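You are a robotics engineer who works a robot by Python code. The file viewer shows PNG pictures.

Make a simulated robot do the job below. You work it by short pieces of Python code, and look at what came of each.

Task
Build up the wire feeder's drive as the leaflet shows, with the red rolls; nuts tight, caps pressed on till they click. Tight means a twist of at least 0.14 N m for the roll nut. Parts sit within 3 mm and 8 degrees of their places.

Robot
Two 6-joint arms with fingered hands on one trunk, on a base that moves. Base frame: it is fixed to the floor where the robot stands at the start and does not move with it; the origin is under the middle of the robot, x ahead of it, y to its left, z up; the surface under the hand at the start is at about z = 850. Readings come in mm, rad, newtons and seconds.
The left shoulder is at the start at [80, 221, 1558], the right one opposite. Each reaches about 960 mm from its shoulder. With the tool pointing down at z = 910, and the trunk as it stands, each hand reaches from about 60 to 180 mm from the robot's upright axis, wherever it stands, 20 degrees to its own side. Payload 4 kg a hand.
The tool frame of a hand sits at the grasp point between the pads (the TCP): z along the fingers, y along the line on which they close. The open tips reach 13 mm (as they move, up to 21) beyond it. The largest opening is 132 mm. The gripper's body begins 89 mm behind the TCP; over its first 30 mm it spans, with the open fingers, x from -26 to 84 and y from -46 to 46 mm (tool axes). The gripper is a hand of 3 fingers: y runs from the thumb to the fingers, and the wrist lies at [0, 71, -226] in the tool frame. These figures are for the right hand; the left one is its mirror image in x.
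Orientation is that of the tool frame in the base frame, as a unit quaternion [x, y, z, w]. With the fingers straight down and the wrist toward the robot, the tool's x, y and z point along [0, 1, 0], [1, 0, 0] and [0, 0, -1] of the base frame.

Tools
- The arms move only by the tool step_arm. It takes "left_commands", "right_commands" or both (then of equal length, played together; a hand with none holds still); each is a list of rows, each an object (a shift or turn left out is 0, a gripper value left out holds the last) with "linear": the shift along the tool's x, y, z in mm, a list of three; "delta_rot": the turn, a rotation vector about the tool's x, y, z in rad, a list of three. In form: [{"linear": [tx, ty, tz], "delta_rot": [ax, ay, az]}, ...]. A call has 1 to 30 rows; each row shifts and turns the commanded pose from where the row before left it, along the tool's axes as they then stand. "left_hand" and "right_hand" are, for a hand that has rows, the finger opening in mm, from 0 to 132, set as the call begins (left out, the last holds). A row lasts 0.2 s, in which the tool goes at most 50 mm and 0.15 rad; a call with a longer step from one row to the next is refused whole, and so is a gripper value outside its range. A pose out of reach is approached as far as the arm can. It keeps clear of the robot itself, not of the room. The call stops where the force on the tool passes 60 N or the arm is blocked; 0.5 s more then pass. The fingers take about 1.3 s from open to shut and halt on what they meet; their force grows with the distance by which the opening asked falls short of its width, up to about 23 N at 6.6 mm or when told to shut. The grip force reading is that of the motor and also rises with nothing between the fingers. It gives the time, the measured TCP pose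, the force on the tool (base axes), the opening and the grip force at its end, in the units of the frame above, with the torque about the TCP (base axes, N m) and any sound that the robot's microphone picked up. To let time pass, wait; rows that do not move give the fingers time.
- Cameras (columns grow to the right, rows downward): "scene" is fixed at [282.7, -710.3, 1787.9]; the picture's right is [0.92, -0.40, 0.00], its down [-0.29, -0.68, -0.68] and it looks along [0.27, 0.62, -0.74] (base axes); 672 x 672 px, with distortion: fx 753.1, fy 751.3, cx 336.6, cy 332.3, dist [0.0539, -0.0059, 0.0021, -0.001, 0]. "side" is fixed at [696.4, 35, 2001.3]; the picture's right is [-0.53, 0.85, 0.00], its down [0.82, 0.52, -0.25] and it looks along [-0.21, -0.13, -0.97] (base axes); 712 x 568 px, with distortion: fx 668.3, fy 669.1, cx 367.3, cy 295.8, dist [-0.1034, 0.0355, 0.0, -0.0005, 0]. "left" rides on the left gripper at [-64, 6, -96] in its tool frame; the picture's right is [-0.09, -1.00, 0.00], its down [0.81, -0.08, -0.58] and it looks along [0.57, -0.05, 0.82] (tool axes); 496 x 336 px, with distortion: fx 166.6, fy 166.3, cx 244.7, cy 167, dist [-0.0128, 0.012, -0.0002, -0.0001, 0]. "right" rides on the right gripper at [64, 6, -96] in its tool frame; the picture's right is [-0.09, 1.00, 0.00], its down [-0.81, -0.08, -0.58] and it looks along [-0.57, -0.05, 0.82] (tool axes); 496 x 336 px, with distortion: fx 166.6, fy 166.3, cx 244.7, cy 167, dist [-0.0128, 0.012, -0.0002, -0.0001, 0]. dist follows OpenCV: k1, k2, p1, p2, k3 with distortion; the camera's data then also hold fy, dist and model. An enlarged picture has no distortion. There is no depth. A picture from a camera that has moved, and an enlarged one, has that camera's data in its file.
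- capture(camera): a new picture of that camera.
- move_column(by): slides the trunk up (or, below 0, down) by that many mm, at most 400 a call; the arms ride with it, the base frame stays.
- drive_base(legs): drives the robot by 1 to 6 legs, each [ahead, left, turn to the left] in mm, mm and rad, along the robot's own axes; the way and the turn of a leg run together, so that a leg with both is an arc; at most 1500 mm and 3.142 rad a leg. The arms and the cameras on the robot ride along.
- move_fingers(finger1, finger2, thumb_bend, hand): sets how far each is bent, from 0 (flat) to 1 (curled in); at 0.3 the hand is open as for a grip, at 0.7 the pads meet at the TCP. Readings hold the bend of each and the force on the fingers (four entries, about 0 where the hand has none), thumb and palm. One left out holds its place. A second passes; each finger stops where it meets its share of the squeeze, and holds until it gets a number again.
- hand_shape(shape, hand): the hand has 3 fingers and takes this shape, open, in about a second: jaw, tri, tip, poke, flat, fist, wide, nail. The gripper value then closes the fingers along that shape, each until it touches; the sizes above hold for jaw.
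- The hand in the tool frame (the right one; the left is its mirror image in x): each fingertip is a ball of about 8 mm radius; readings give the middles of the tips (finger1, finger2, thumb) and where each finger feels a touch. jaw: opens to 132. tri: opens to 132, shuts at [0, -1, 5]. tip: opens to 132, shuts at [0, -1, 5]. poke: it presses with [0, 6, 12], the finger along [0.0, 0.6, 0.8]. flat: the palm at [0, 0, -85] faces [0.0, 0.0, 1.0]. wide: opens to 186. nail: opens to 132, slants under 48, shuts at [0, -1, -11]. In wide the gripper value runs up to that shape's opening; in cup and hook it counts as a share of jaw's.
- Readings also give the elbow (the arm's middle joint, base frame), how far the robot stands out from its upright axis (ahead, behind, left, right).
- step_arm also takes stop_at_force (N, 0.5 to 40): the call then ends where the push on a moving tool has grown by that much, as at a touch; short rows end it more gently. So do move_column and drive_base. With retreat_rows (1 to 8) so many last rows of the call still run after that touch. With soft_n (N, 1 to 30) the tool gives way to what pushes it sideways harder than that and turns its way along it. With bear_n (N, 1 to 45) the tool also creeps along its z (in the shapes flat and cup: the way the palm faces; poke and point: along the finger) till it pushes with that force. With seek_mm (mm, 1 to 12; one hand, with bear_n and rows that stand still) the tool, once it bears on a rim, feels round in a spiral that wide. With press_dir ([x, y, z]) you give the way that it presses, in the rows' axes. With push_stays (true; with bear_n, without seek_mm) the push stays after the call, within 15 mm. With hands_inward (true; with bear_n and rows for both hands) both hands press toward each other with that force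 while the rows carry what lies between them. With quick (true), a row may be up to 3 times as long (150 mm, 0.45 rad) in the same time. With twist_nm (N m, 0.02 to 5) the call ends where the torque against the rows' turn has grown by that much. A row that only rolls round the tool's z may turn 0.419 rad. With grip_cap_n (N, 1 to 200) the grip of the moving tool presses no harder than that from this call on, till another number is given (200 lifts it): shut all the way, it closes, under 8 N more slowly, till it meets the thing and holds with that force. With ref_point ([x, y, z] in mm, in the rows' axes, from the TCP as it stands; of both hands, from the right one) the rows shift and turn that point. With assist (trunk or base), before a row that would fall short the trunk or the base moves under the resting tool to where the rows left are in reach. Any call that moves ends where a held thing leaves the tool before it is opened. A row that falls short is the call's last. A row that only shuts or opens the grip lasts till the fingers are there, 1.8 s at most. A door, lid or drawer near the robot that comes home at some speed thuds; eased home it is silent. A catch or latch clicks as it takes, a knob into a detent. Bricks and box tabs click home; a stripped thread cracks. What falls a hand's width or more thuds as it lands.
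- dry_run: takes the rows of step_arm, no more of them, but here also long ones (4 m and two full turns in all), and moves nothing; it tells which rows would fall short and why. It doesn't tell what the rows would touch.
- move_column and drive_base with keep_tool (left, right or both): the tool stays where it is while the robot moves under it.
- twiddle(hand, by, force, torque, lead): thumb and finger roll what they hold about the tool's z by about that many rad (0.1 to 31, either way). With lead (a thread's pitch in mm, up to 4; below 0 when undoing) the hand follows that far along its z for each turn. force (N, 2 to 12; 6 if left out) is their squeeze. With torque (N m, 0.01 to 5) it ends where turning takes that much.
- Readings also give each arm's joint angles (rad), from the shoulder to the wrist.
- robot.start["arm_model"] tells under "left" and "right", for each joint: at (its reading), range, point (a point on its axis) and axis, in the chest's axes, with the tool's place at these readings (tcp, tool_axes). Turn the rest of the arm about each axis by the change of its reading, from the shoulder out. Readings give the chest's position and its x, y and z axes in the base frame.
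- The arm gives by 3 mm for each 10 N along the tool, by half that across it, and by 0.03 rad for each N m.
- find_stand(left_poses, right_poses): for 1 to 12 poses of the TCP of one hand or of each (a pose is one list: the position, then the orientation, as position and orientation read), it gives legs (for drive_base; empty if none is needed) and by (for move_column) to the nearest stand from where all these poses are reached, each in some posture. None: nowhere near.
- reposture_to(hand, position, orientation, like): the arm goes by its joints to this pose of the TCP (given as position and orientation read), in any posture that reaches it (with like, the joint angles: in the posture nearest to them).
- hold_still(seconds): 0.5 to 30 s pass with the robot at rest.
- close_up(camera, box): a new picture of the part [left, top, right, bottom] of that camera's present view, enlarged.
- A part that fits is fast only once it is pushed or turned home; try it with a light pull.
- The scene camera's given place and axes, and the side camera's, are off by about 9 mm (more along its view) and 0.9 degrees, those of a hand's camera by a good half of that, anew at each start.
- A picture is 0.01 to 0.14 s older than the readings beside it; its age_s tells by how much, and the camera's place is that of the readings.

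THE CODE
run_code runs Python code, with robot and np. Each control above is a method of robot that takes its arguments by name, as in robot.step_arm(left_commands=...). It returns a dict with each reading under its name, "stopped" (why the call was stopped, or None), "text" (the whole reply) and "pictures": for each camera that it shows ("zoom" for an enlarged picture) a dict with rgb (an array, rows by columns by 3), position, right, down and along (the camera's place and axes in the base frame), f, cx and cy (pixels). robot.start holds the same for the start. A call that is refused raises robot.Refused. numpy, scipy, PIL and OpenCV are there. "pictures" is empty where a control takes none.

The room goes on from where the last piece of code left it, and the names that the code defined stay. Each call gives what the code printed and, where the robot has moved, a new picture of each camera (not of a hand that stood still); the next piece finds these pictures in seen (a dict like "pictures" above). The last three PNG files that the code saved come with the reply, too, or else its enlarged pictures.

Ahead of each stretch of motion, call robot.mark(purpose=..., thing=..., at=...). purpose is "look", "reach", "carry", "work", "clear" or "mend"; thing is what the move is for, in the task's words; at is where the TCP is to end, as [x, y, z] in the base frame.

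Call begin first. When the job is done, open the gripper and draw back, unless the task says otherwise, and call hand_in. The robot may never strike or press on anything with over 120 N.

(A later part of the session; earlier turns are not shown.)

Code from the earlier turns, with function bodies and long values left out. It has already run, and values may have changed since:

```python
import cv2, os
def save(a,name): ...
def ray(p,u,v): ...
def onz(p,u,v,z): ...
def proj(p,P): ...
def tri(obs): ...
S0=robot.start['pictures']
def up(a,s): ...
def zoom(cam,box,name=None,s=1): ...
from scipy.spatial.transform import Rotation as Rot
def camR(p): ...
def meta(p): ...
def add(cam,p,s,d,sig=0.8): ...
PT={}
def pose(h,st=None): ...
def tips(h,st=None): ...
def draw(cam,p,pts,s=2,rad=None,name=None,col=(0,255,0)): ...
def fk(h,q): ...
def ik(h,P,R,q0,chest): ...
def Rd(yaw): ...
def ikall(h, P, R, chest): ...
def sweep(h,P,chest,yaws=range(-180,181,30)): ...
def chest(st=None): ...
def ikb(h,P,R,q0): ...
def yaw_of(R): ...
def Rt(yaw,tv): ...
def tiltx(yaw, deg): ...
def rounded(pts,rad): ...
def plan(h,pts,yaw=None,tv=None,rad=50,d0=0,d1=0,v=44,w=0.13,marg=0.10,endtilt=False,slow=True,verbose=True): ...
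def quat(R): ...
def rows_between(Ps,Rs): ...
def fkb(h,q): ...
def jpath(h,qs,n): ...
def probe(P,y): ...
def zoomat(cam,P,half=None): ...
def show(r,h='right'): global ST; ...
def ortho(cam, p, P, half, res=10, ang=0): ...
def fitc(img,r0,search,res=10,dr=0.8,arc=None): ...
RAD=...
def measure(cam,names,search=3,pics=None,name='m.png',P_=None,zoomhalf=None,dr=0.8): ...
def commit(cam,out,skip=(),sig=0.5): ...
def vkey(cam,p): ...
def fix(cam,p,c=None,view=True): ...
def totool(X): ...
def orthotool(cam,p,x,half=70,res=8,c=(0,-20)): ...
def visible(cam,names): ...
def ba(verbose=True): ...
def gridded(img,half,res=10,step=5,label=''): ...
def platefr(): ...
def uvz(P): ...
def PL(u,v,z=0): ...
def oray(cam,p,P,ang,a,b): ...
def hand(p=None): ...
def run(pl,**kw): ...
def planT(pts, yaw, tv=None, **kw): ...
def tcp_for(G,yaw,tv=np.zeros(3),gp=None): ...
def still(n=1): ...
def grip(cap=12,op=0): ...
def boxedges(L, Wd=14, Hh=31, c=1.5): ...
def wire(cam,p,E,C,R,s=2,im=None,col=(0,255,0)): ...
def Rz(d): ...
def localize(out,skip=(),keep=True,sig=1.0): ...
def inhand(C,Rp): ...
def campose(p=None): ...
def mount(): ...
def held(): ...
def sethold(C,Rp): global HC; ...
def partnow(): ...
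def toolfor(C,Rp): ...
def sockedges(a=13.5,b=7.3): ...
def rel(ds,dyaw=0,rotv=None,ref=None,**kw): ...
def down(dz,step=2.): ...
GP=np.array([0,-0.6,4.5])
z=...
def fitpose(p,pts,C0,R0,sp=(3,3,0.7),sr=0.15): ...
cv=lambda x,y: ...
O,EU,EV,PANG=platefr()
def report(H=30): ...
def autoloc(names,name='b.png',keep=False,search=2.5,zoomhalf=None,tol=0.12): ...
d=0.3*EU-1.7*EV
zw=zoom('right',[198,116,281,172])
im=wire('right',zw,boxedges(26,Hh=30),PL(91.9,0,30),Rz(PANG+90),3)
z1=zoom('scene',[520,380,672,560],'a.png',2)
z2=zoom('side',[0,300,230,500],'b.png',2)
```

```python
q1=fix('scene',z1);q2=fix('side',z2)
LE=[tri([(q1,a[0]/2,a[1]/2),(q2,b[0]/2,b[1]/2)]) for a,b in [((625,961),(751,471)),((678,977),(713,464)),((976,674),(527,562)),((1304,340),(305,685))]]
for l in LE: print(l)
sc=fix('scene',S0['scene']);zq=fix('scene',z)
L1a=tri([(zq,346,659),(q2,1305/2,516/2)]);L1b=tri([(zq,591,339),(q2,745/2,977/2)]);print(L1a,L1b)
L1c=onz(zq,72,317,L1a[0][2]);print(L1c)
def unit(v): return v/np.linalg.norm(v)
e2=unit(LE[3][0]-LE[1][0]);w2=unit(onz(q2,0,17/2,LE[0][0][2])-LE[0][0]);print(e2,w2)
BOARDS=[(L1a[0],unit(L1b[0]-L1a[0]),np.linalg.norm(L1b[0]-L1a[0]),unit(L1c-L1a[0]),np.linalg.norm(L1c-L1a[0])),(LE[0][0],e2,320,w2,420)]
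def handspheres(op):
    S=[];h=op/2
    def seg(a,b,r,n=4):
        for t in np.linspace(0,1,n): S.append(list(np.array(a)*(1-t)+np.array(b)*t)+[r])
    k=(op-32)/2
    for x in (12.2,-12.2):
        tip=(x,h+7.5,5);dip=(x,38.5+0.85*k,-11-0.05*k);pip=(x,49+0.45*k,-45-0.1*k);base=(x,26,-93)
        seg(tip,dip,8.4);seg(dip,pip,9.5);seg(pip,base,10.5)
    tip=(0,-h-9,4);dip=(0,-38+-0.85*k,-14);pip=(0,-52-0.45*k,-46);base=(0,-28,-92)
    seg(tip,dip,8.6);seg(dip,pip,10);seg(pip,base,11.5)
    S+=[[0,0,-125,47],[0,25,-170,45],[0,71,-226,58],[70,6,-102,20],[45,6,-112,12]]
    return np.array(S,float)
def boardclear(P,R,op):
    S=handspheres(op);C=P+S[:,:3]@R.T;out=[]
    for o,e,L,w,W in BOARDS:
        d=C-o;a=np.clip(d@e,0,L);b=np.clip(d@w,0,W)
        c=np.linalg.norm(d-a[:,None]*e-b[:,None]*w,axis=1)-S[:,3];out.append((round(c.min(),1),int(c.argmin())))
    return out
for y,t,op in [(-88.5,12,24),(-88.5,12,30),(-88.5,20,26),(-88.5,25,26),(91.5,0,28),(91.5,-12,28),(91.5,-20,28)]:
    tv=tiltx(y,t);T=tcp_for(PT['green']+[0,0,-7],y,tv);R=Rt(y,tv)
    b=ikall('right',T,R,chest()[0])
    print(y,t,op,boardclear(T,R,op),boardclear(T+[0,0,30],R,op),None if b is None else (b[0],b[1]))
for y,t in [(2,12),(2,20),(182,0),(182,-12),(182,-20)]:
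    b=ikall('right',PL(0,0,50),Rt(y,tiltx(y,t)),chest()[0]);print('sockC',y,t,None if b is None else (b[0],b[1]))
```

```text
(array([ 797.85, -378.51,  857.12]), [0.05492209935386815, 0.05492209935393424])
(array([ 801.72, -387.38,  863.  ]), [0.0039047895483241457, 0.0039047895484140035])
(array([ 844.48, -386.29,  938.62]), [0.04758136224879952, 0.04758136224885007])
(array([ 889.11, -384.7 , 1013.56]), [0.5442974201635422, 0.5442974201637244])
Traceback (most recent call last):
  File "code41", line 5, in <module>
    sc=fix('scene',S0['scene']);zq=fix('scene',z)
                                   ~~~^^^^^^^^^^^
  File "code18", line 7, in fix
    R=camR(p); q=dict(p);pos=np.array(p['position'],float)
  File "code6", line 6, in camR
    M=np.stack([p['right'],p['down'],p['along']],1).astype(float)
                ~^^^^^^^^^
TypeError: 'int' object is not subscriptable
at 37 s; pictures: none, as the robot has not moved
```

```python
zl=dict(meta(z1));zl.update(f=1533.8,cx=65.7,cy=432.1);zq=fix('scene',zl)
L1a=tri([(zq,346,659),(q2,1305/2,516/2)]);L1b=tri([(zq,591,339),(q2,745/2,977/2)]);print(L1a,L1b)
L1c=onz(zq,72,317,L1a[0][2]);print(L1c)
def unit(v): return v/np.linalg.norm(v)
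e2=unit(LE[3][0]-LE[1][0]);w2=unit(onz(q2,0,17/2,LE[0][0][2])-LE[0][0]);print(e2,w2)
BOARDS=[(L1a[0],unit(L1b[0]-L1a[0]),np.linalg.norm(L1b[0]-L1a[0]),unit(L1c-L1a[0]),np.linalg.norm(L1c-L1a[0])),(LE[0][0],e2,320,w2,420)]
def handspheres(op):
    S=[];h=op/2
    def seg(a,b,r,n=4):
        for t in np.linspace(0,1,n): S.append(list(np.array(a)*(1-t)+np.array(b)*t)+[r])
    k=(op-32)/2
    for x in (12.2,-12.2):
        tip=(x,h+7.5,5);dip=(x,38.5+0.85*k,-11-0.05*k);pip=(x,49+0.45*k,-45-0.1*k);base=(x,26,-93)
        seg(tip,dip,8.4);seg(dip,pip,9.5);seg(pip,base,10.5)
    tip=(0,-h-9,4);dip=(0,-38+-0.85*k,-14);pip=(0,-52-0.45*k,-46);base=(0,-28,-92)
    seg(tip,dip,8.6);seg(dip,pip,10);seg(pip,base,11.5)
    S+=[[0,0,-125,47],[0,25,-170,45],[0,71,-226,58],[70,6,-102,20],[45,6,-112,12]]
    return np.array(S,float)
def boardclear(P,R,op):
    S=handspheres(op);C=P+S[:,:3]@R.T;out=[]
    for o,e,L,w,W in BOARDS:
        d=C-o;a=np.clip(d@e,0,L);b=np.clip(d@w,0,W)
        c=np.linalg.norm(d-a[:,None]*e-b[:,None]*w,axis=1)-S[:,3];out.append((float(round(c.min(),1)),int(c.argmin())))
    return out
for y,t,op in [(-88.5,12,24),(-88.5,12,30),(-88.5,20,26),(-88.5,25,26),(91.5,0,28),(91.5,-12,28),(91.5,-20,28)]:
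    tv=tiltx(y,t);T=tcp_for(PT['green']+[0,0,-7],y,tv);R=Rt(y,tv)
    b=ikall('right',T,R,chest()[0])
    print(y,t,op,boardclear(T,R,op),boardclear(T+[0,0,30],R,op),None if b is None else (b[0],b[1]))
for y,t in [(2,12),(2,20),(182,0),(182,-12),(182,-20)]:
    b=ikall('right',PL(0,0,50),Rt(y,tiltx(y,t)),chest()[0]);print('sockC',y,t,None if b is None else (b[0],b[1]))
```

```text
(array([ 719.42, -227.74,  856.77]), [0.4759600977237237, 0.47596009772371334]) (array([ 868.23, -215.15, 1116.15]), [0.6929212596502623, 0.6929212596499287])
[681.69 187.09 856.77]
[0.5  0.02 0.86] [ 0.04 -1.    0.  ]
-88.5 12 24 [(65.3, 32), (-7.4, 6)] [(58.3, 32), (-1.2, 4)] (array([ 0.38,  0.53,  0.  ,  0.59,  0.74, -1.34,  0.84]), np.float64(0.5584187210994926))
-88.5 12 30 [(64.3, 32), (-7.2, 6)] [(57.1, 32), (-3.6, 4)] (array([ 0.38,  0.53,  0.  ,  0.59,  0.74, -1.34,  0.84]), np.float64(0.5584187210994926))
-88.5 20 26 [(62.1, 32), (-5.8, 5)] [(55.8, 32), (-0.9, 4)] (array([ 0.4 ,  0.41,  0.  ,  0.76,  0.8 , -1.32,  0.75]), np.float64(0.689604863584343))
-88.5 25 26 [(60.6, 32), (-6.1, 5)] [(54.8, 32), (0.2, 4)] (array([ 0.42,  0.36,  0.  ,  0.82,  0.85, -1.29,  0.67]), np.float64(0.7181077613851865))
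91.5 0 28 [(-0.3, 38), (-6.8, 29)] [(10.6, 38), (2.9, 28)] (array([ 0.09,  0.58,  0.  ,  0.53, -0.77, -1.15, -1.34]), np.float64(0.4932382148828518))
91.5 -12 28 [(29.2, 38), (-3.8, 29)] [(42.7, 38), (5.5, 28)] (array([ 0.1 ,  0.36,  0.  ,  0.88, -0.77, -1.08, -1.29]), np.float64(0.8447575501873574))
91.5 -20 28 [(48.8, 38), (-1.9, 28)] [(55.5, 8), (7.1, 28)] (array([ 0.1 ,  0.26,  0.  ,  0.99, -0.8 , -0.99, -1.21]), np.float64(0.9593380105363813))
sockC 2 12 (array([-0.9 ,  0.28,  0.  ,  1.27,  0.67, -1.86,  0.89]), np.float64(0.15171607095272144))
sockC 2 20 (array([-0.86,  0.22,  0.  ,  1.33,  0.74, -1.8 ,  0.78]), np.float64(0.20439726828478055))
sockC 182 0 (array([-1.22,  0.18,  0.  ,  1.42, -0.65, -1.35, -1.9 ]), np.float64(0.6499678296236815))
sockC 182 -12 (array([-1.17,  0.07,  0.  ,  1.55, -0.59, -1.19, -1.82]), np.float64(0.6936234159166326))
sockC 182 -20 (array([-1.14, -0.01,  0.  ,  1.61, -0.55, -1.05, -1.77]), np.float64(0.7269509420795954))
at 37 s; pictures: none, as the robot has not moved
```

```python
def Rg(y,t,lean):
    # lean: wrist toward base +y
    return Rot.from_rotvec(np.radians(-lean)*np.array([1.,0,0])).as_matrix()@Rt(y,tiltx(y,t))
res_=[]
for y0,sg in ((-88.5,1),(91.5,-1)):
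  for dy in (0,-8,-15):
    for t in (10,16,22):
      for lean in (0,6,10,14):
        R=Rg(y0+dy,sg*t,lean);T=PT['green']+[0,0,-6.5]-R@GP
        c=[boardclear(T+[0,0,h],R,25) for h in (0,10,20,30,45,60)]
        res_.append((y0+dy,t,lean,min(a[0][0] for a in c),min(a[1][0] for a in c)))
for a in res_:
    if a[3]>12 and a[4]>3: print(a)
```

```text
(-96.5, 16, 14, 32.7, 3.1)
(-96.5, 22, 14, 33.5, 3.4)
(-103.5, 22, 14, 27.6, 3.9)
(91.5, 16, 10, 20.7, 3.2)
(91.5, 16, 14, 15.6, 5.0)
(91.5, 22, 10, 36.6, 3.3)
(91.5, 22, 14, 27.4, 5.2)
(83.5, 16, 6, 15.8, 3.5)
(83.5, 22, 6, 30.8, 4.2)
(83.5, 22, 10, 25.7, 6.0)
(83.5, 22, 14, 18.1, 7.9)
(76.5, 16, 0, 17.4, 3.8)
(76.5, 22, 0, 29.5, 4.8)
(76.5, 22, 6, 20.5, 7.3)
(76.5, 22, 10, 15.2, 9.1)
at 37 s; pictures: none, as the robot has not moved
```

```python
Rgr=Rg(80,-19,5);Tg=PT['green']+[0,0,-8]-Rgr@GP;yg,tvg=yaw_of(Rgr)
print(Tg,yg,np.degrees(tvg),[boardclear(Tg+[0,0,h],Rgr,24) for h in (0,10,20,30,45,60)])
def pathclear(pl,op):
    c=[boardclear(P,R,op) for P,R in zip(pl['Ps'],pl['Rs'])]
    return min(a[0][0] for a in c),min(a[1][0] for a in c)
H0=hand()[0]
pl=planT([H0+[0,0,38],[600,-80,990],[690,-305,975],Tg+[-5,0,45]],yg,tvg,d0=25,d1=60,rad=60,marg=0.06)
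print(pathclear(pl,24),robot.dry_run(right_commands=pl['rows'])['text'])
robot.mark(purpose='clear',thing='brass wire guide',at=list(H0+[0,0,38]))
show(robot.step_arm(right_commands=still(1),right_hand=20))
H0=hand()[0]
pl=planT([H0+[0,0,38],[600,-80,990],[690,-305,975],Tg+[-5,0,45]],yg,tvg,d0=25,d1=60,rad=60,marg=0.06)
assert min(pathclear(pl,24))>8
robot.mark(purpose='reach',thing='green wire guide',at=list(Tg))
run(pl)
print(hand()[0])
p=zoomat('side',PL(91.7,0,20));save(wire('side',p,boxedges(26,Hh=30),PL(91.7,0,30),Rz(PANG+90),2),'a.png')
```

```text
[ 822.44 -332.69  878.57] 80.82555796692132 [ -8.12 -18.77  -0.  ] [[(19.1, 38), (4.8, 28)], [(24.1, 38), (7.5, 28)], [(29.1, 38), (11.1, 28)], [(34.0, 38), (14.4, 25)], [(41.5, 38), (18.4, 24)], [(48.7, 8), (22.7, 24)]]
plan right: 18 rows, L 608, tilt max 16 deg, worst margin (np.float64(0.06), 5, 5), ik err 0.0, q end [ 0.03  0.26  0.    1.11 -0.87 -1.28 -1.09]
(39.9, 20.2) every row is in reach
right fingertips at the last pose, as now bent (base frame): [[811.0, -318.0, 910.0], [834.0, -321.0, 918.0], [818.0, -345.0, 917.0]]
t 39.1 stopped: None | P [529.7 114.3 948.2] yaw 1.5 tilt [12.55 -3.4   0.  ] | F [1.3, 0.5, 0.3] T [0.02, -0.02, 0.0] | open 18.9 grip 0.0
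   tips [[12.2, 17.9, 4.5], [-12.1, 18.2, 5.5], [0.0, -18.2, 4.6]] ff [0.0, 0.1, 0.1, 0.0, 0.0, 0.1] q [-0.791, 0.061, 0.0, 1.511, 0.593, -1.883, 0.782]
   >> right joints allow a turn about the tool's z of: [2.094, -0.349]
plan right: 18 rows, L 607, tilt max 16 deg, worst margin (np.float64(0.06), 5, 5), ik err 0.0, q end [ 0.03  0.26  0.    1.11 -0.87 -1.28 -1.09]
t 43.3 stopped: None | P [ 818.6 -332.6  920.2] yaw 80.6 tilt [ -8.02 -18.75  -0.  ] | F [-0.5, -0.5, -0.3] T [0.0, 0.0, -0.02] | open 19.4 grip 0.0
   tips [[12.2, 17.9, 4.5], [-12.1, 18.2, 5.5], [-0.3, -19.1, 4.0]] ff [0.0, 0.0, 0.0, 0.0, 0.0, 0.0] q [0.026, 0.241, 0.0, 1.14, -0.866, -1.293, -1.089]
   >> right joints allow a turn about the tool's z of: [4.538, -1.396]
[ 816.35 -331.42  922.56]
at 43 s; pictures: scene, right, side, a.png
```

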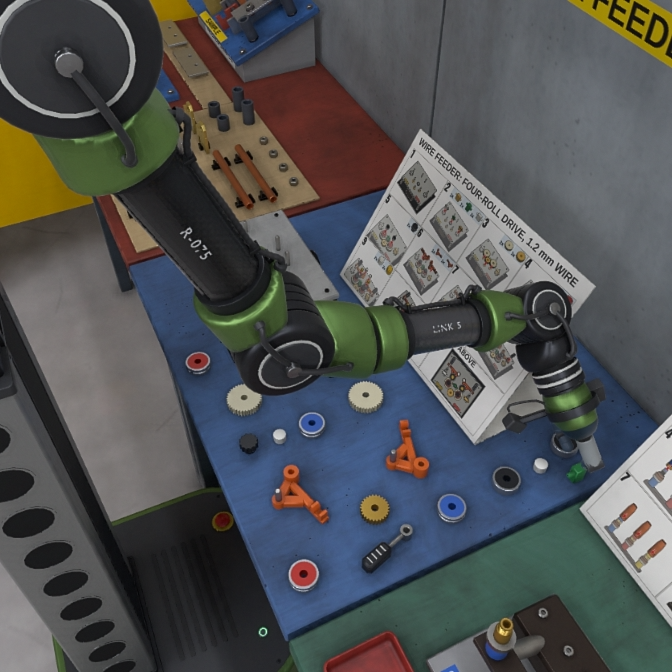

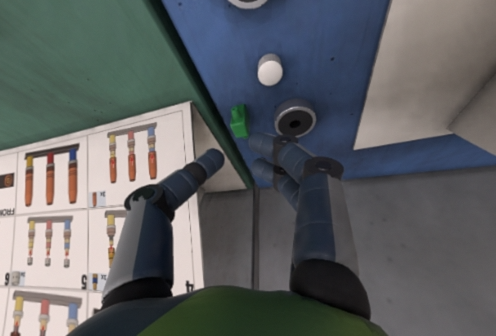

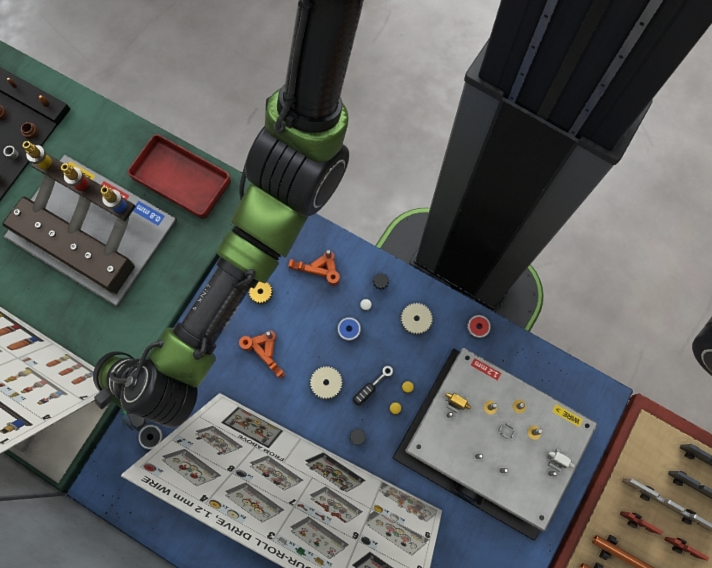

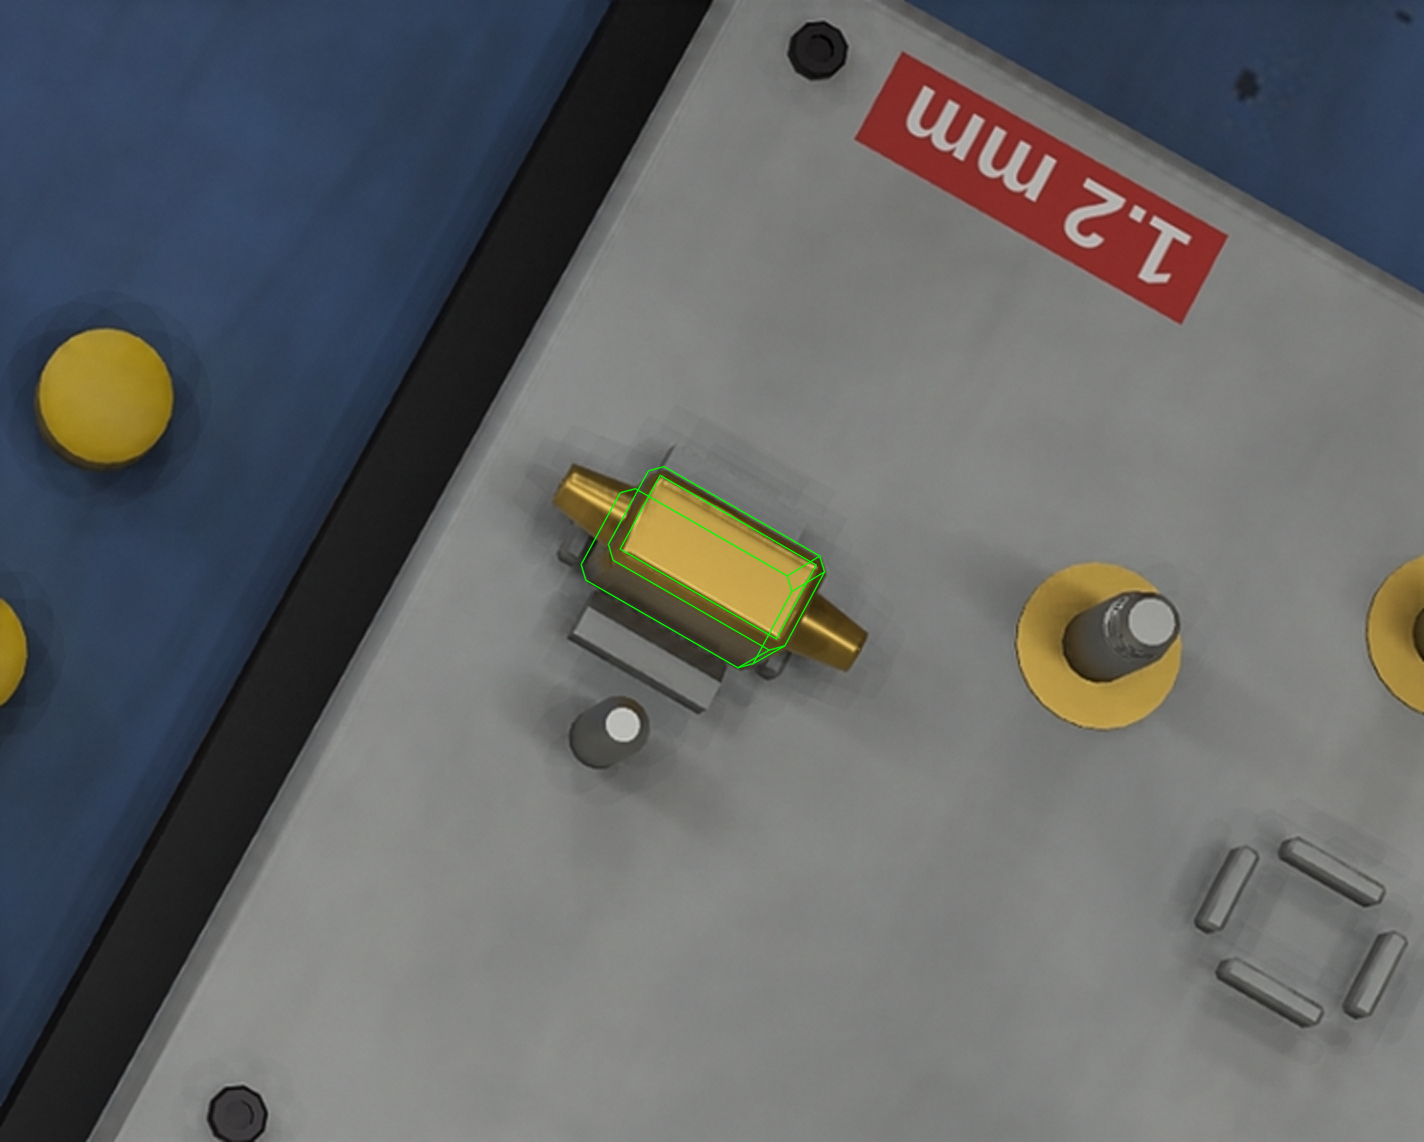

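```python
RAD.update(wc1=9.4,wc2=9.4,yc1=9.4,yc2=9.4)
m0=measure('right',['blk2','wc2'],3,name='b.png',dr=0.5,zoomhalf=45)
localize(m0,keep=False)
zw=zoomat('right',PT['green']);zw['rgb']=(255*(zw['rgb']/255)**0.6).astype(np.uint8)
save(np.hstack([wire('right',zw,boxedges(18,Hh=30),PT['green'],Rz(181.5),2)[:662],cv2.resize(gridded(ortho('right',zw,PT['green'],22,15,91.5),22,15),(662,662))]),'a.png')
print(hand()[0],Tg)
zl2=zoomat('right',LE[0][0],80);draw('right',zl2,[l[0] for l in LE],2,name='c.png')
```

```text
view [ 0.8   0.04  0.41 -0.01 -0.25  0.77] resid {'blk2': 1.1, 'wc2': 1.1}
[ 816.89 -330.78  922.32] [ 822.44 -332.69  878.57]
at 43 s; pictures: b.png, a.png, c.png
```

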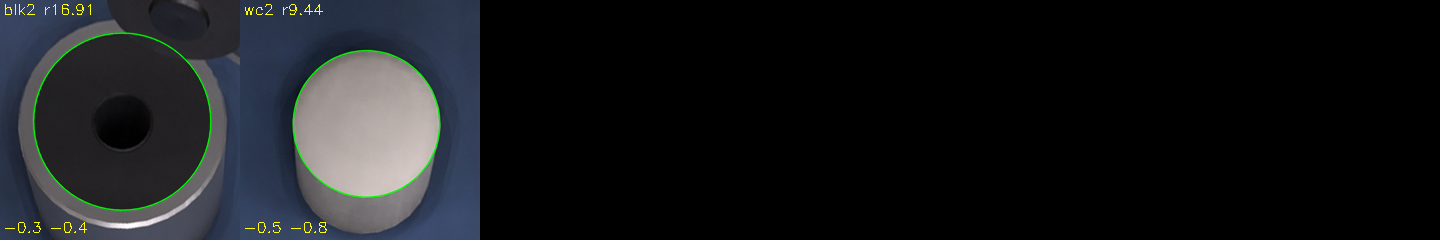

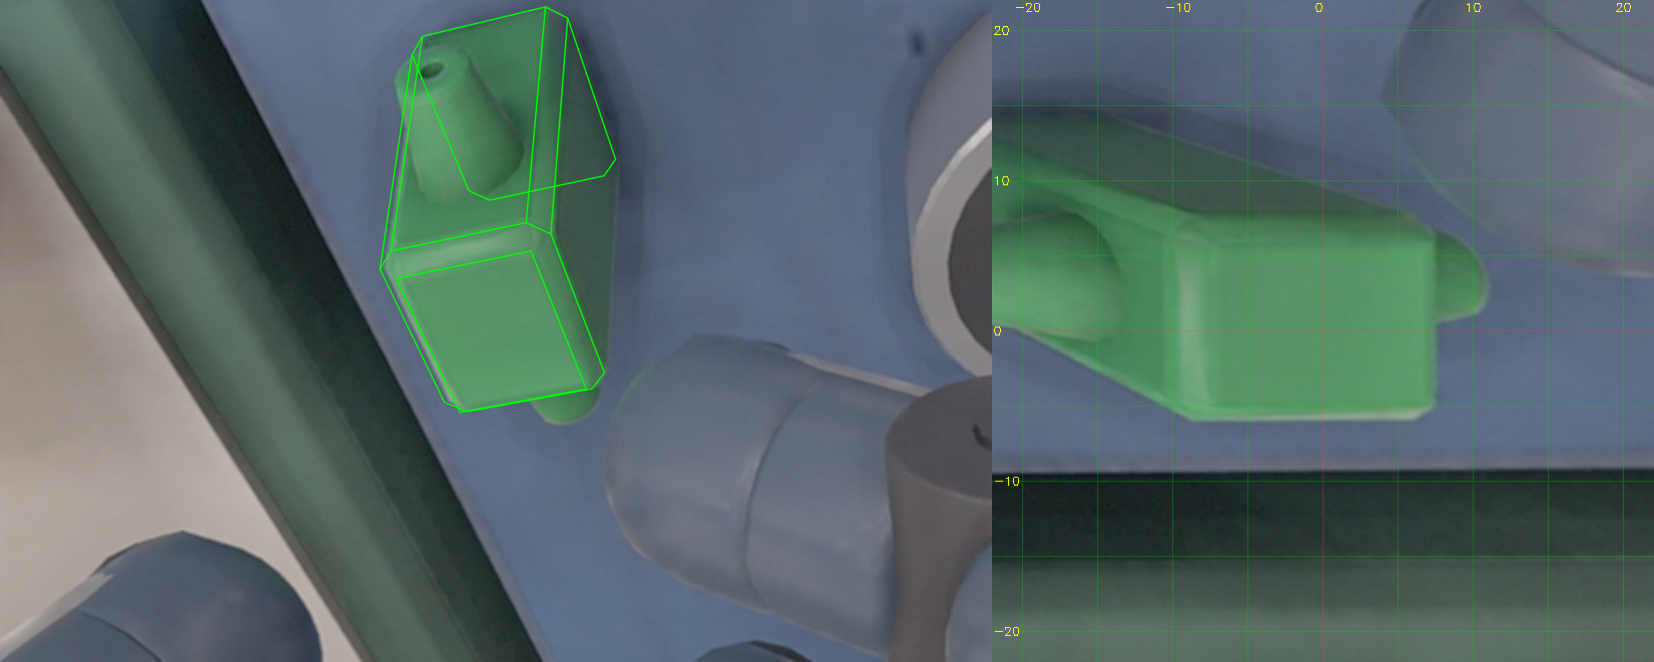

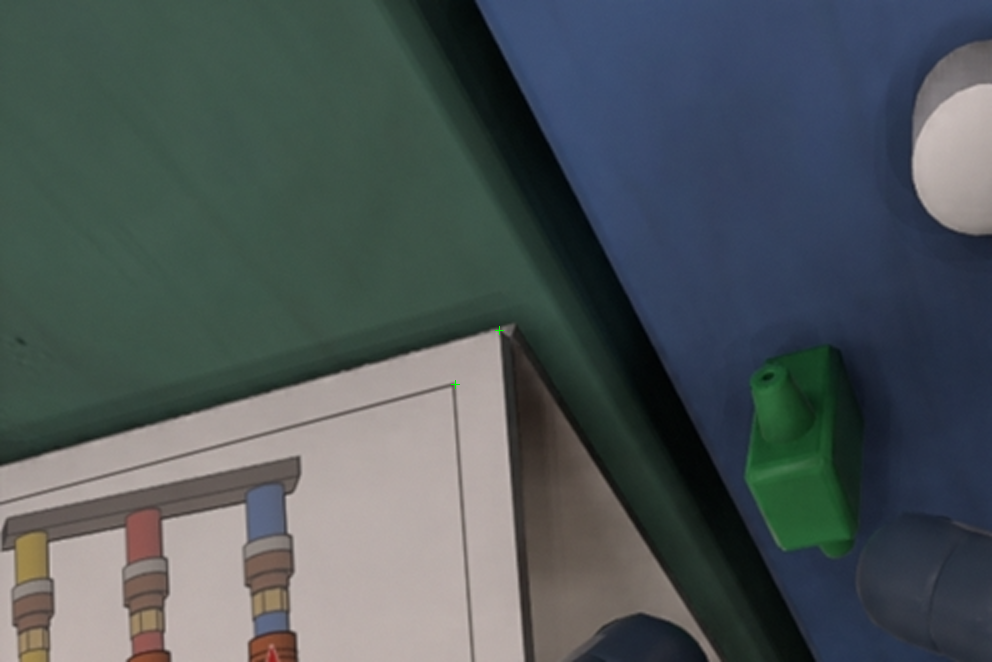

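```python
robot.mark(purpose='reach',thing='green wire guide',at=list(Tg))
run(planT([Tg+[0,0,22],Tg],yg,tvg,d1=20,v=12),right_hand=24,stop_at_force=4)
m0=measure('right',['blk2','wc2'],3,name=None,dr=0.5,zoomhalf=55)
print({k:(v[3]-PT[k],v[4]) for k,v in m0.items()})
print(hand()[0],Tg)
zw=zoom('right',[178,112,302,196]);zw['rgb']=(255*(zw['rgb']/255)**0.6).astype(np.uint8)
save(wire('right',zw,boxedges(18,Hh=30),PT['green'],Rz(181.5),2),'a.png')
```

```text
plan right: 4 rows, L 44, tilt max 0 deg, worst margin (np.float64(0.76), 5, 0), ik err 0.0, q end [ 0.04  0.34  0.    0.84 -0.92 -1.16 -0.94]
t 45.6 stopped: None | P [ 824.5 -333.3  876.4] yaw 81.3 tilt [ -8.03 -18.91  -0.  ] | F [-0.5, -0.8, 0.4] T [0.04, -0.02, 0.02] | open 23.2 grip 0.0
   tips [[12.4, 19.9, 4.5], [-11.9, 19.8, 4.9], [0.0, -21.7, 3.5]] ff [0.0, 0.0, 0.0, 0.0, 0.1, 0.1] q [0.03, 0.323, 0.0, 0.883, -0.915, -1.173, -0.953]
   >> right joints allow a turn about the tool's z of: [4.363, -1.396]
{'blk2': (array([-1.03, -0.37,  0.  ]), np.float64(16.564046249138975)), 'wc2': (array([-0.76, -0.92,  0.  ]), np.float64(9.351157681981267))}
[ 822.94 -333.02  877.49] [ 822.44 -332.69  878.57]
at 46 s; pictures: scene, right, side, a.png
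```

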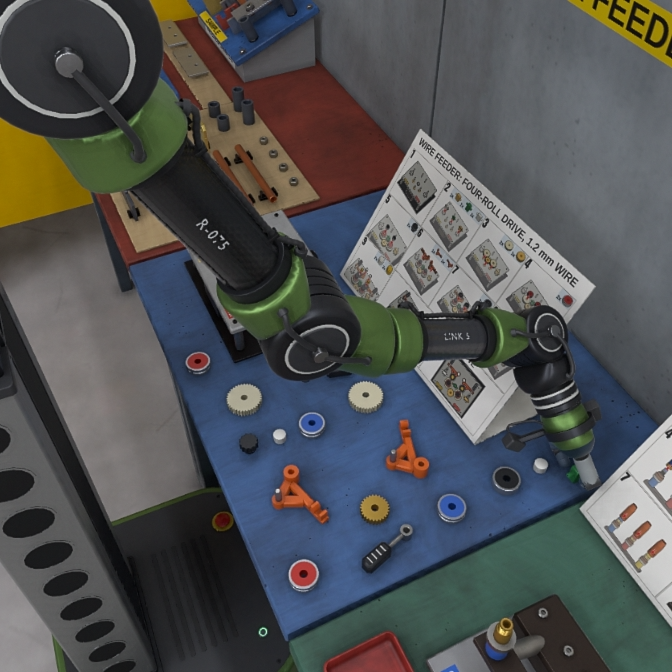

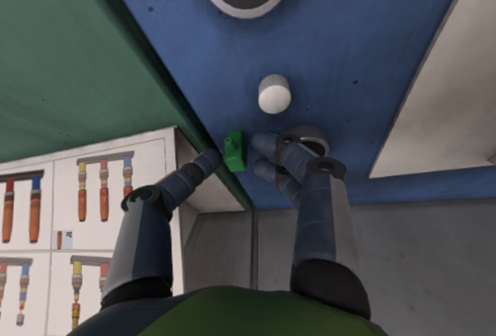

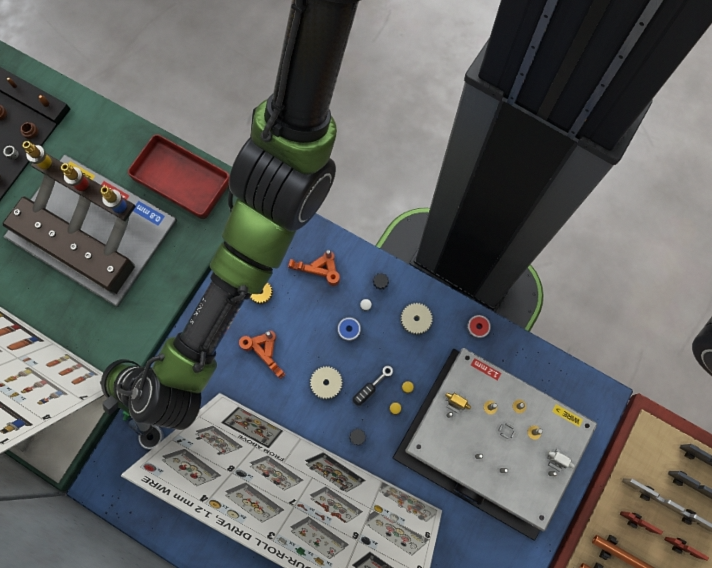

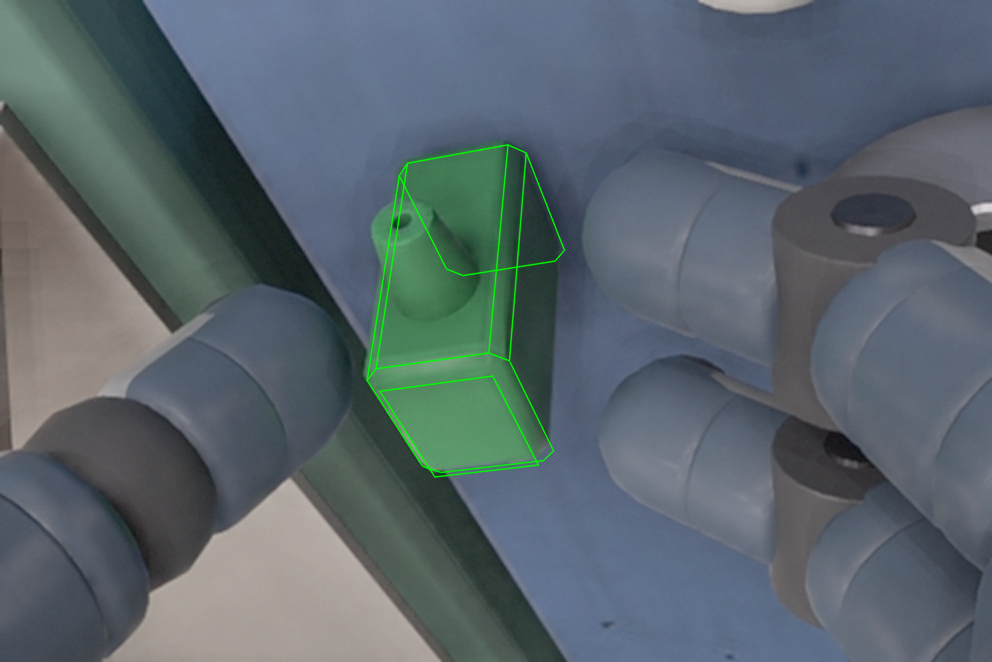

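```python
grip(12)
def avgzoom(box,n=4,gam=0.55):
    ps=[zoom('right',box) for _ in range(n)];p=dict(ps[0]);a=np.mean([x['rgb'].astype(float) for x in ps],0)
    p['rgb']=(255*(a/255)**gam).clip(0,255).astype(np.uint8);return p
zg=avgzoom([196,122,279,178])
save(up(zg['rgb'],3),'a.png')
```

```text
t 46.7 stopped: None | P [ 824.5 -333.3  876.4] yaw 81.3 tilt [ -8.03 -18.91  -0.  ] | F [-0.6, 0.8, 0.2] T [0.02, 0.06, 0.02] | open 10.6 grip 12.4
   tips [[11.9, 13.2, 4.4], [-12.2, 13.9, 4.8], [-0.6, -10.9, 2.8]] ff [5.5, 4.8, 0.1, 0.1, 10.3, 0.0] q [0.03, 0.323, 0.0, 0.883, -0.915, -1.173, -0.953]
   >> right_touch: [[11.1, 8.6, 4.9], [-8.6, 9.7, 4.3], [1.0, -4.7, 3.5]] | right joints allow a turn about the tool's z of: [4.363, -1.396]
at 47 s; pictures: scene, right, side, a.png
```

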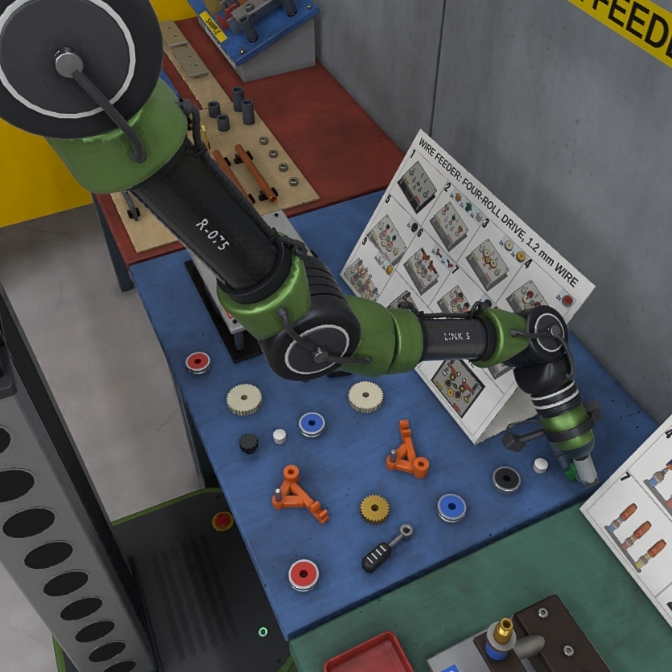

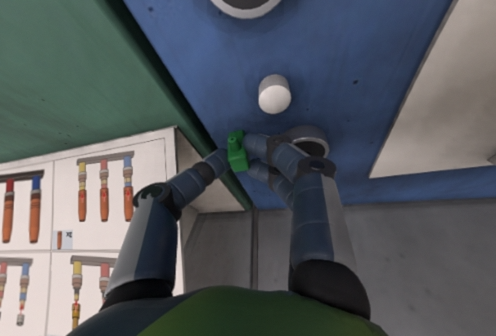

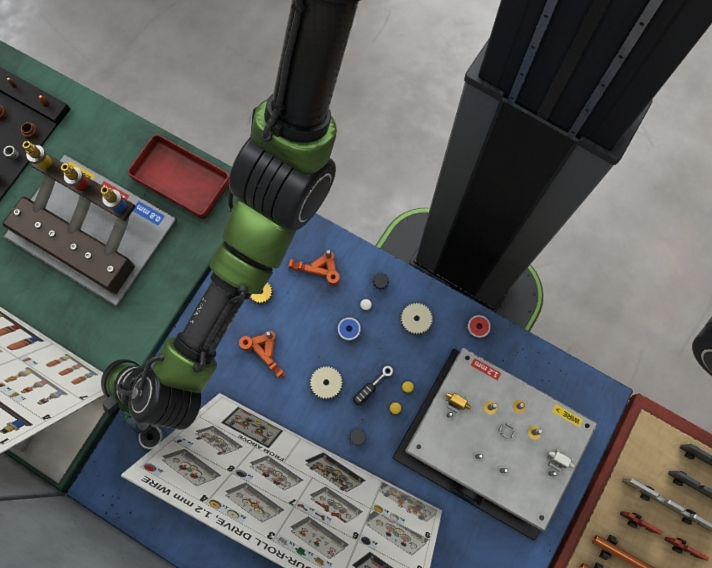

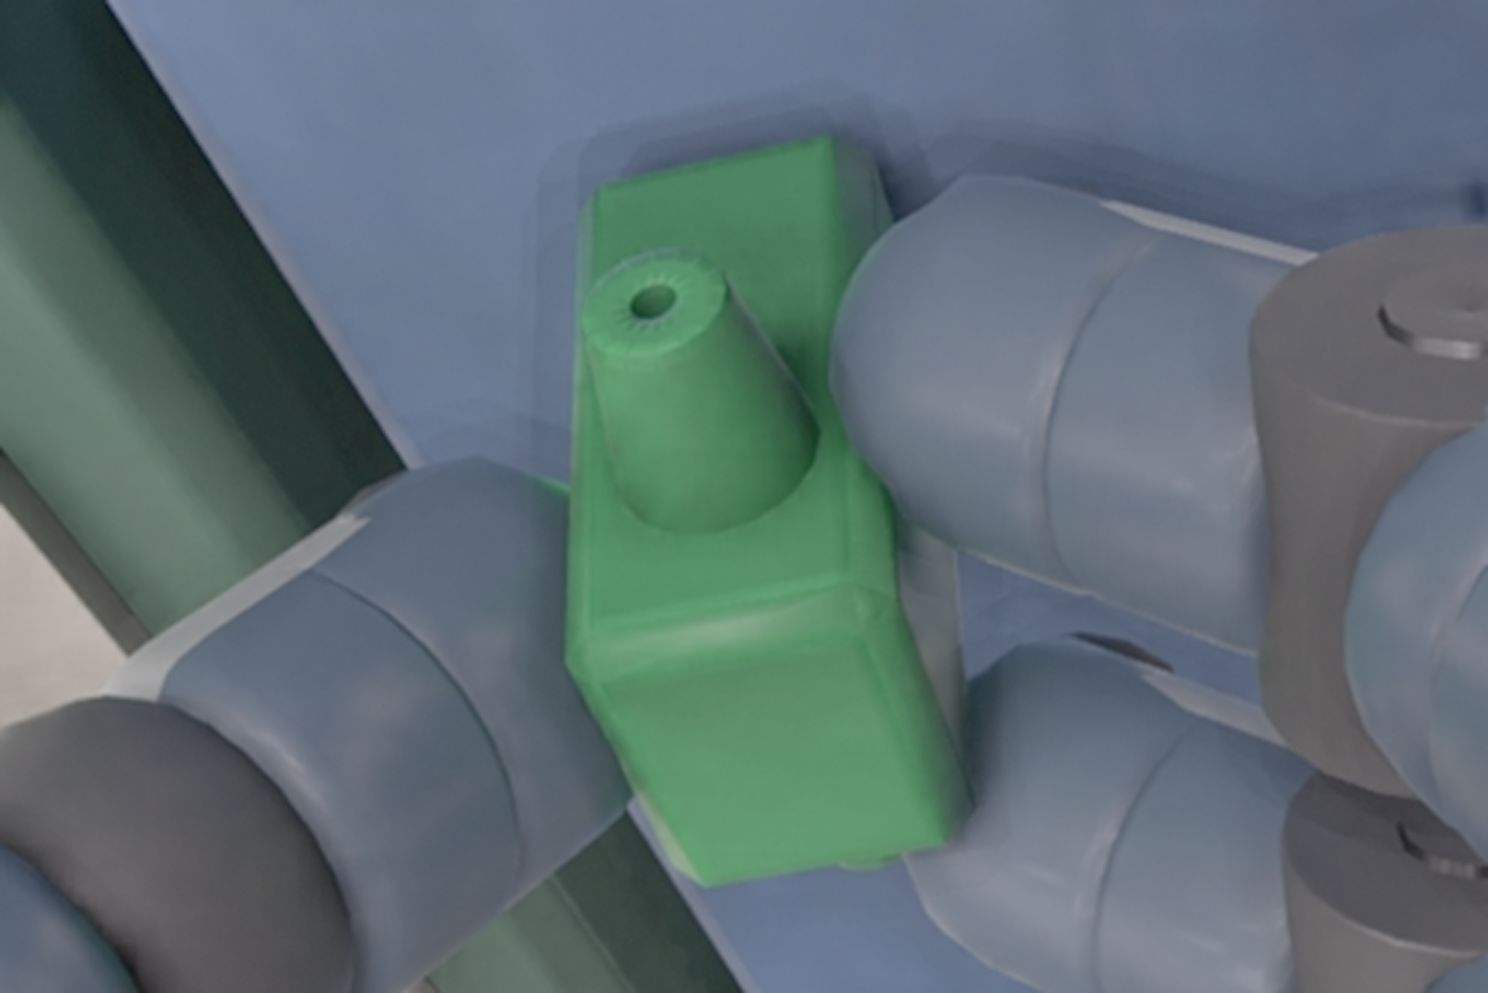

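```python
c3=lambda x,y:(x/3,y/3)
Cg,Rg_=fitpose(zg,[((9,5.5,-28.5),c3(597,188)),((9,-5.5,-28.5),c3(832,137)),((9,-5.5,-1.5),c3(849,582)),((7.5,-7,-1.5),c3(897,599)),((7.5,7,-1.5),c3(567,660)),((7.5,5.5,0),c3(600,686)),((7.5,-5.5,0),c3(860,641)),((-7.5,5.5,0),c3(706,885)),((-7.5,-5.5,0),c3(946,844)),((-7.5,-7,-1.5),c3(972,804))],PT['green'],Rz(181.5))
sethold(Cg,Rg_)
T,y2,tv2=toolfor(PL(0,0,30+14),Rz(PANG+270));y2%=360;print(T,y2,np.degrees(tv2))
H0=hand()[0]
pl=planT([H0+[-6,2,45],[700,-305,975],[560,0,1005],T+[0,0,42],T],y2,tv2,d0=150,d1=50,rad=50)
print(pathclear(pl,12))
robot.mark(purpose='carry',thing='green wire guide',at=list(T))
run(pl)
m0=measure('right',['sFR','sBR','sFL','sBL','shR','shL','pvR','pvL','tpR','tpL','shP'],4,name='b.png',dr=0.3)
```

```text
shift [ 0.   -2.96 -0.87] turn deg [ 5.73  0.73 -2.21] res [ 0.9 -0.2 -1.  -0.2  0.3  0.4 -0.7  0.1 -0.1  1.   0.2 -0.5  0.2 -2.1 -0.1  0.2 -0.8 -0.3  0.9  2. ]
[526.71 205.32 961.71] 173.08333089353104 [18.21 -1.62  0.  ]
plan right: 20 rows, L 738, tilt max 0 deg, worst margin (np.float64(0.46), 5, 10), ik err 0.0, q end [-1.17  0.03  0.    1.55 -0.63 -1.16 -1.6 ]
(17.3, 7.6)
t 51.3 stopped: None | P [527.1 205.8 960. ] yaw 172.8 tilt [18.05 -2.04  0.  ] | F [0.0, -0.3, 0.6] T [-0.01, -0.01, -0.01] | open 10.3 grip 11.9
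   tips [[11.9, 13.2, 4.4], [-11.6, 12.9, 4.8], [0.2, -12.3, 3.7]] ff [6.5, 5.6, 0.1, 0.0, 11.2, 0.0] q [-1.185, 0.033, 0.0, 1.545, -0.649, -1.169, -1.578]
   >> right_touch: [[10.8, 6.9, 5.4], [-7.9, 9.9, 5.0], [0.8, -4.4, 3.6]] | right joints allow a turn about the tool's z of: [5.061, -1.047]
at 51 s; pictures: scene, right, side, b.png
```

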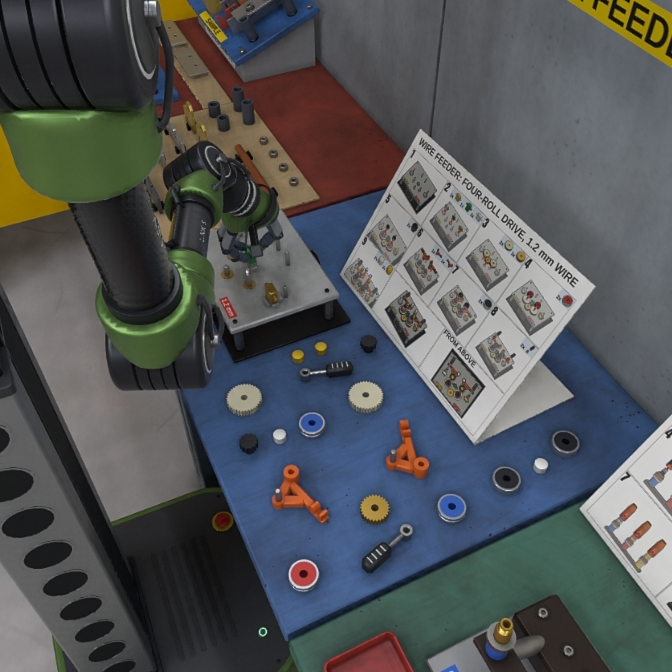

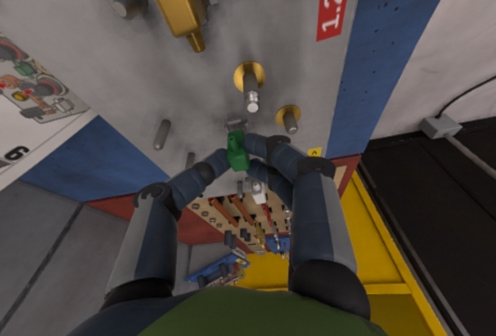

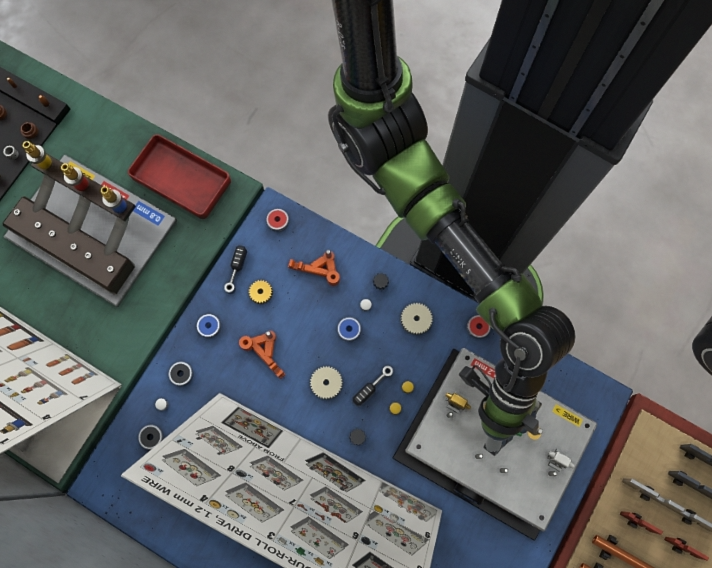

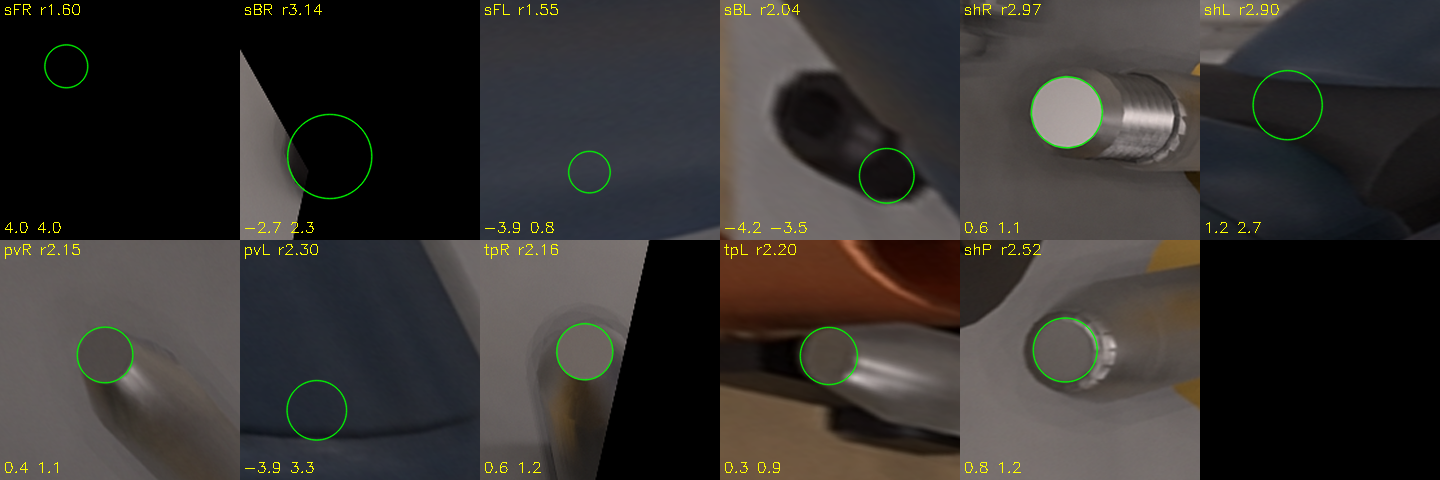

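```python
RAD['shP']=2.48
commit('right',{k:m0[k] for k in ['shR','pvR','tpR','tpL','shP']},sig=1.0)
ba();O,EU,EV,PANG=platefr();print(O,PANG)
def sockC():
    E=[]
    for s in (1,-1):
        E+=[((-6,s*7.4,0),(6,s*7.4,0)),((-6,s*10.5,0),(6,s*10.5,0)),((-6,s*8,6),(6,s*8,6)),((-6,s*10,6),(6,s*10,6)),((s*9.4,-6,0),(s*9.4,6,0)),((s*12.5,-6,0),(s*12.5,6,0)),((s*10,-5.5,6),(s*10,5.5,6)),((s*12,-5.5,6),(s*12,5.5,6))]
    return np.array(E,float)
C,Rp=report()
zw=avgzoom([196,116,279,172])
im=wire('right',zw,boxedges(18,Hh=30),C,Rp,3)
save(wire('right',zw,sockC(),PL(0,0,0),Rz(PANG+90),3,im,(255,0,0)),'a.png')
```

```text
rms 0.73 right [  6.23   2.13 -12.55  -1.83  -2.15   2.47] shR [506.58 165.78 957.95]
  view [390.7 225.  988.7] [-0.25 -0.05  0.21  0.03 -0.48  0.86]
  view [ 526.4  156.6 1075.7] [ 0.49 -0.07  0.62 -0.28 -0.2   0.08]
  view [ 509.9  117.6 1031.8] [ 0.26 -0.25 -0.66 -0.05 -0.55  0.52]
  sd right cam [0.28 0.41 0.53 0.8  0.87 0.94] sd shR [0.24 0.28 0.59]
[525.17 206.38 922.1 ] 1.9990836442492395
top [-0.54 -0.5  43.19] bottom [-0.52 -0.34 13.19] yaw -180.3
at 51 s; pictures: a.png
```

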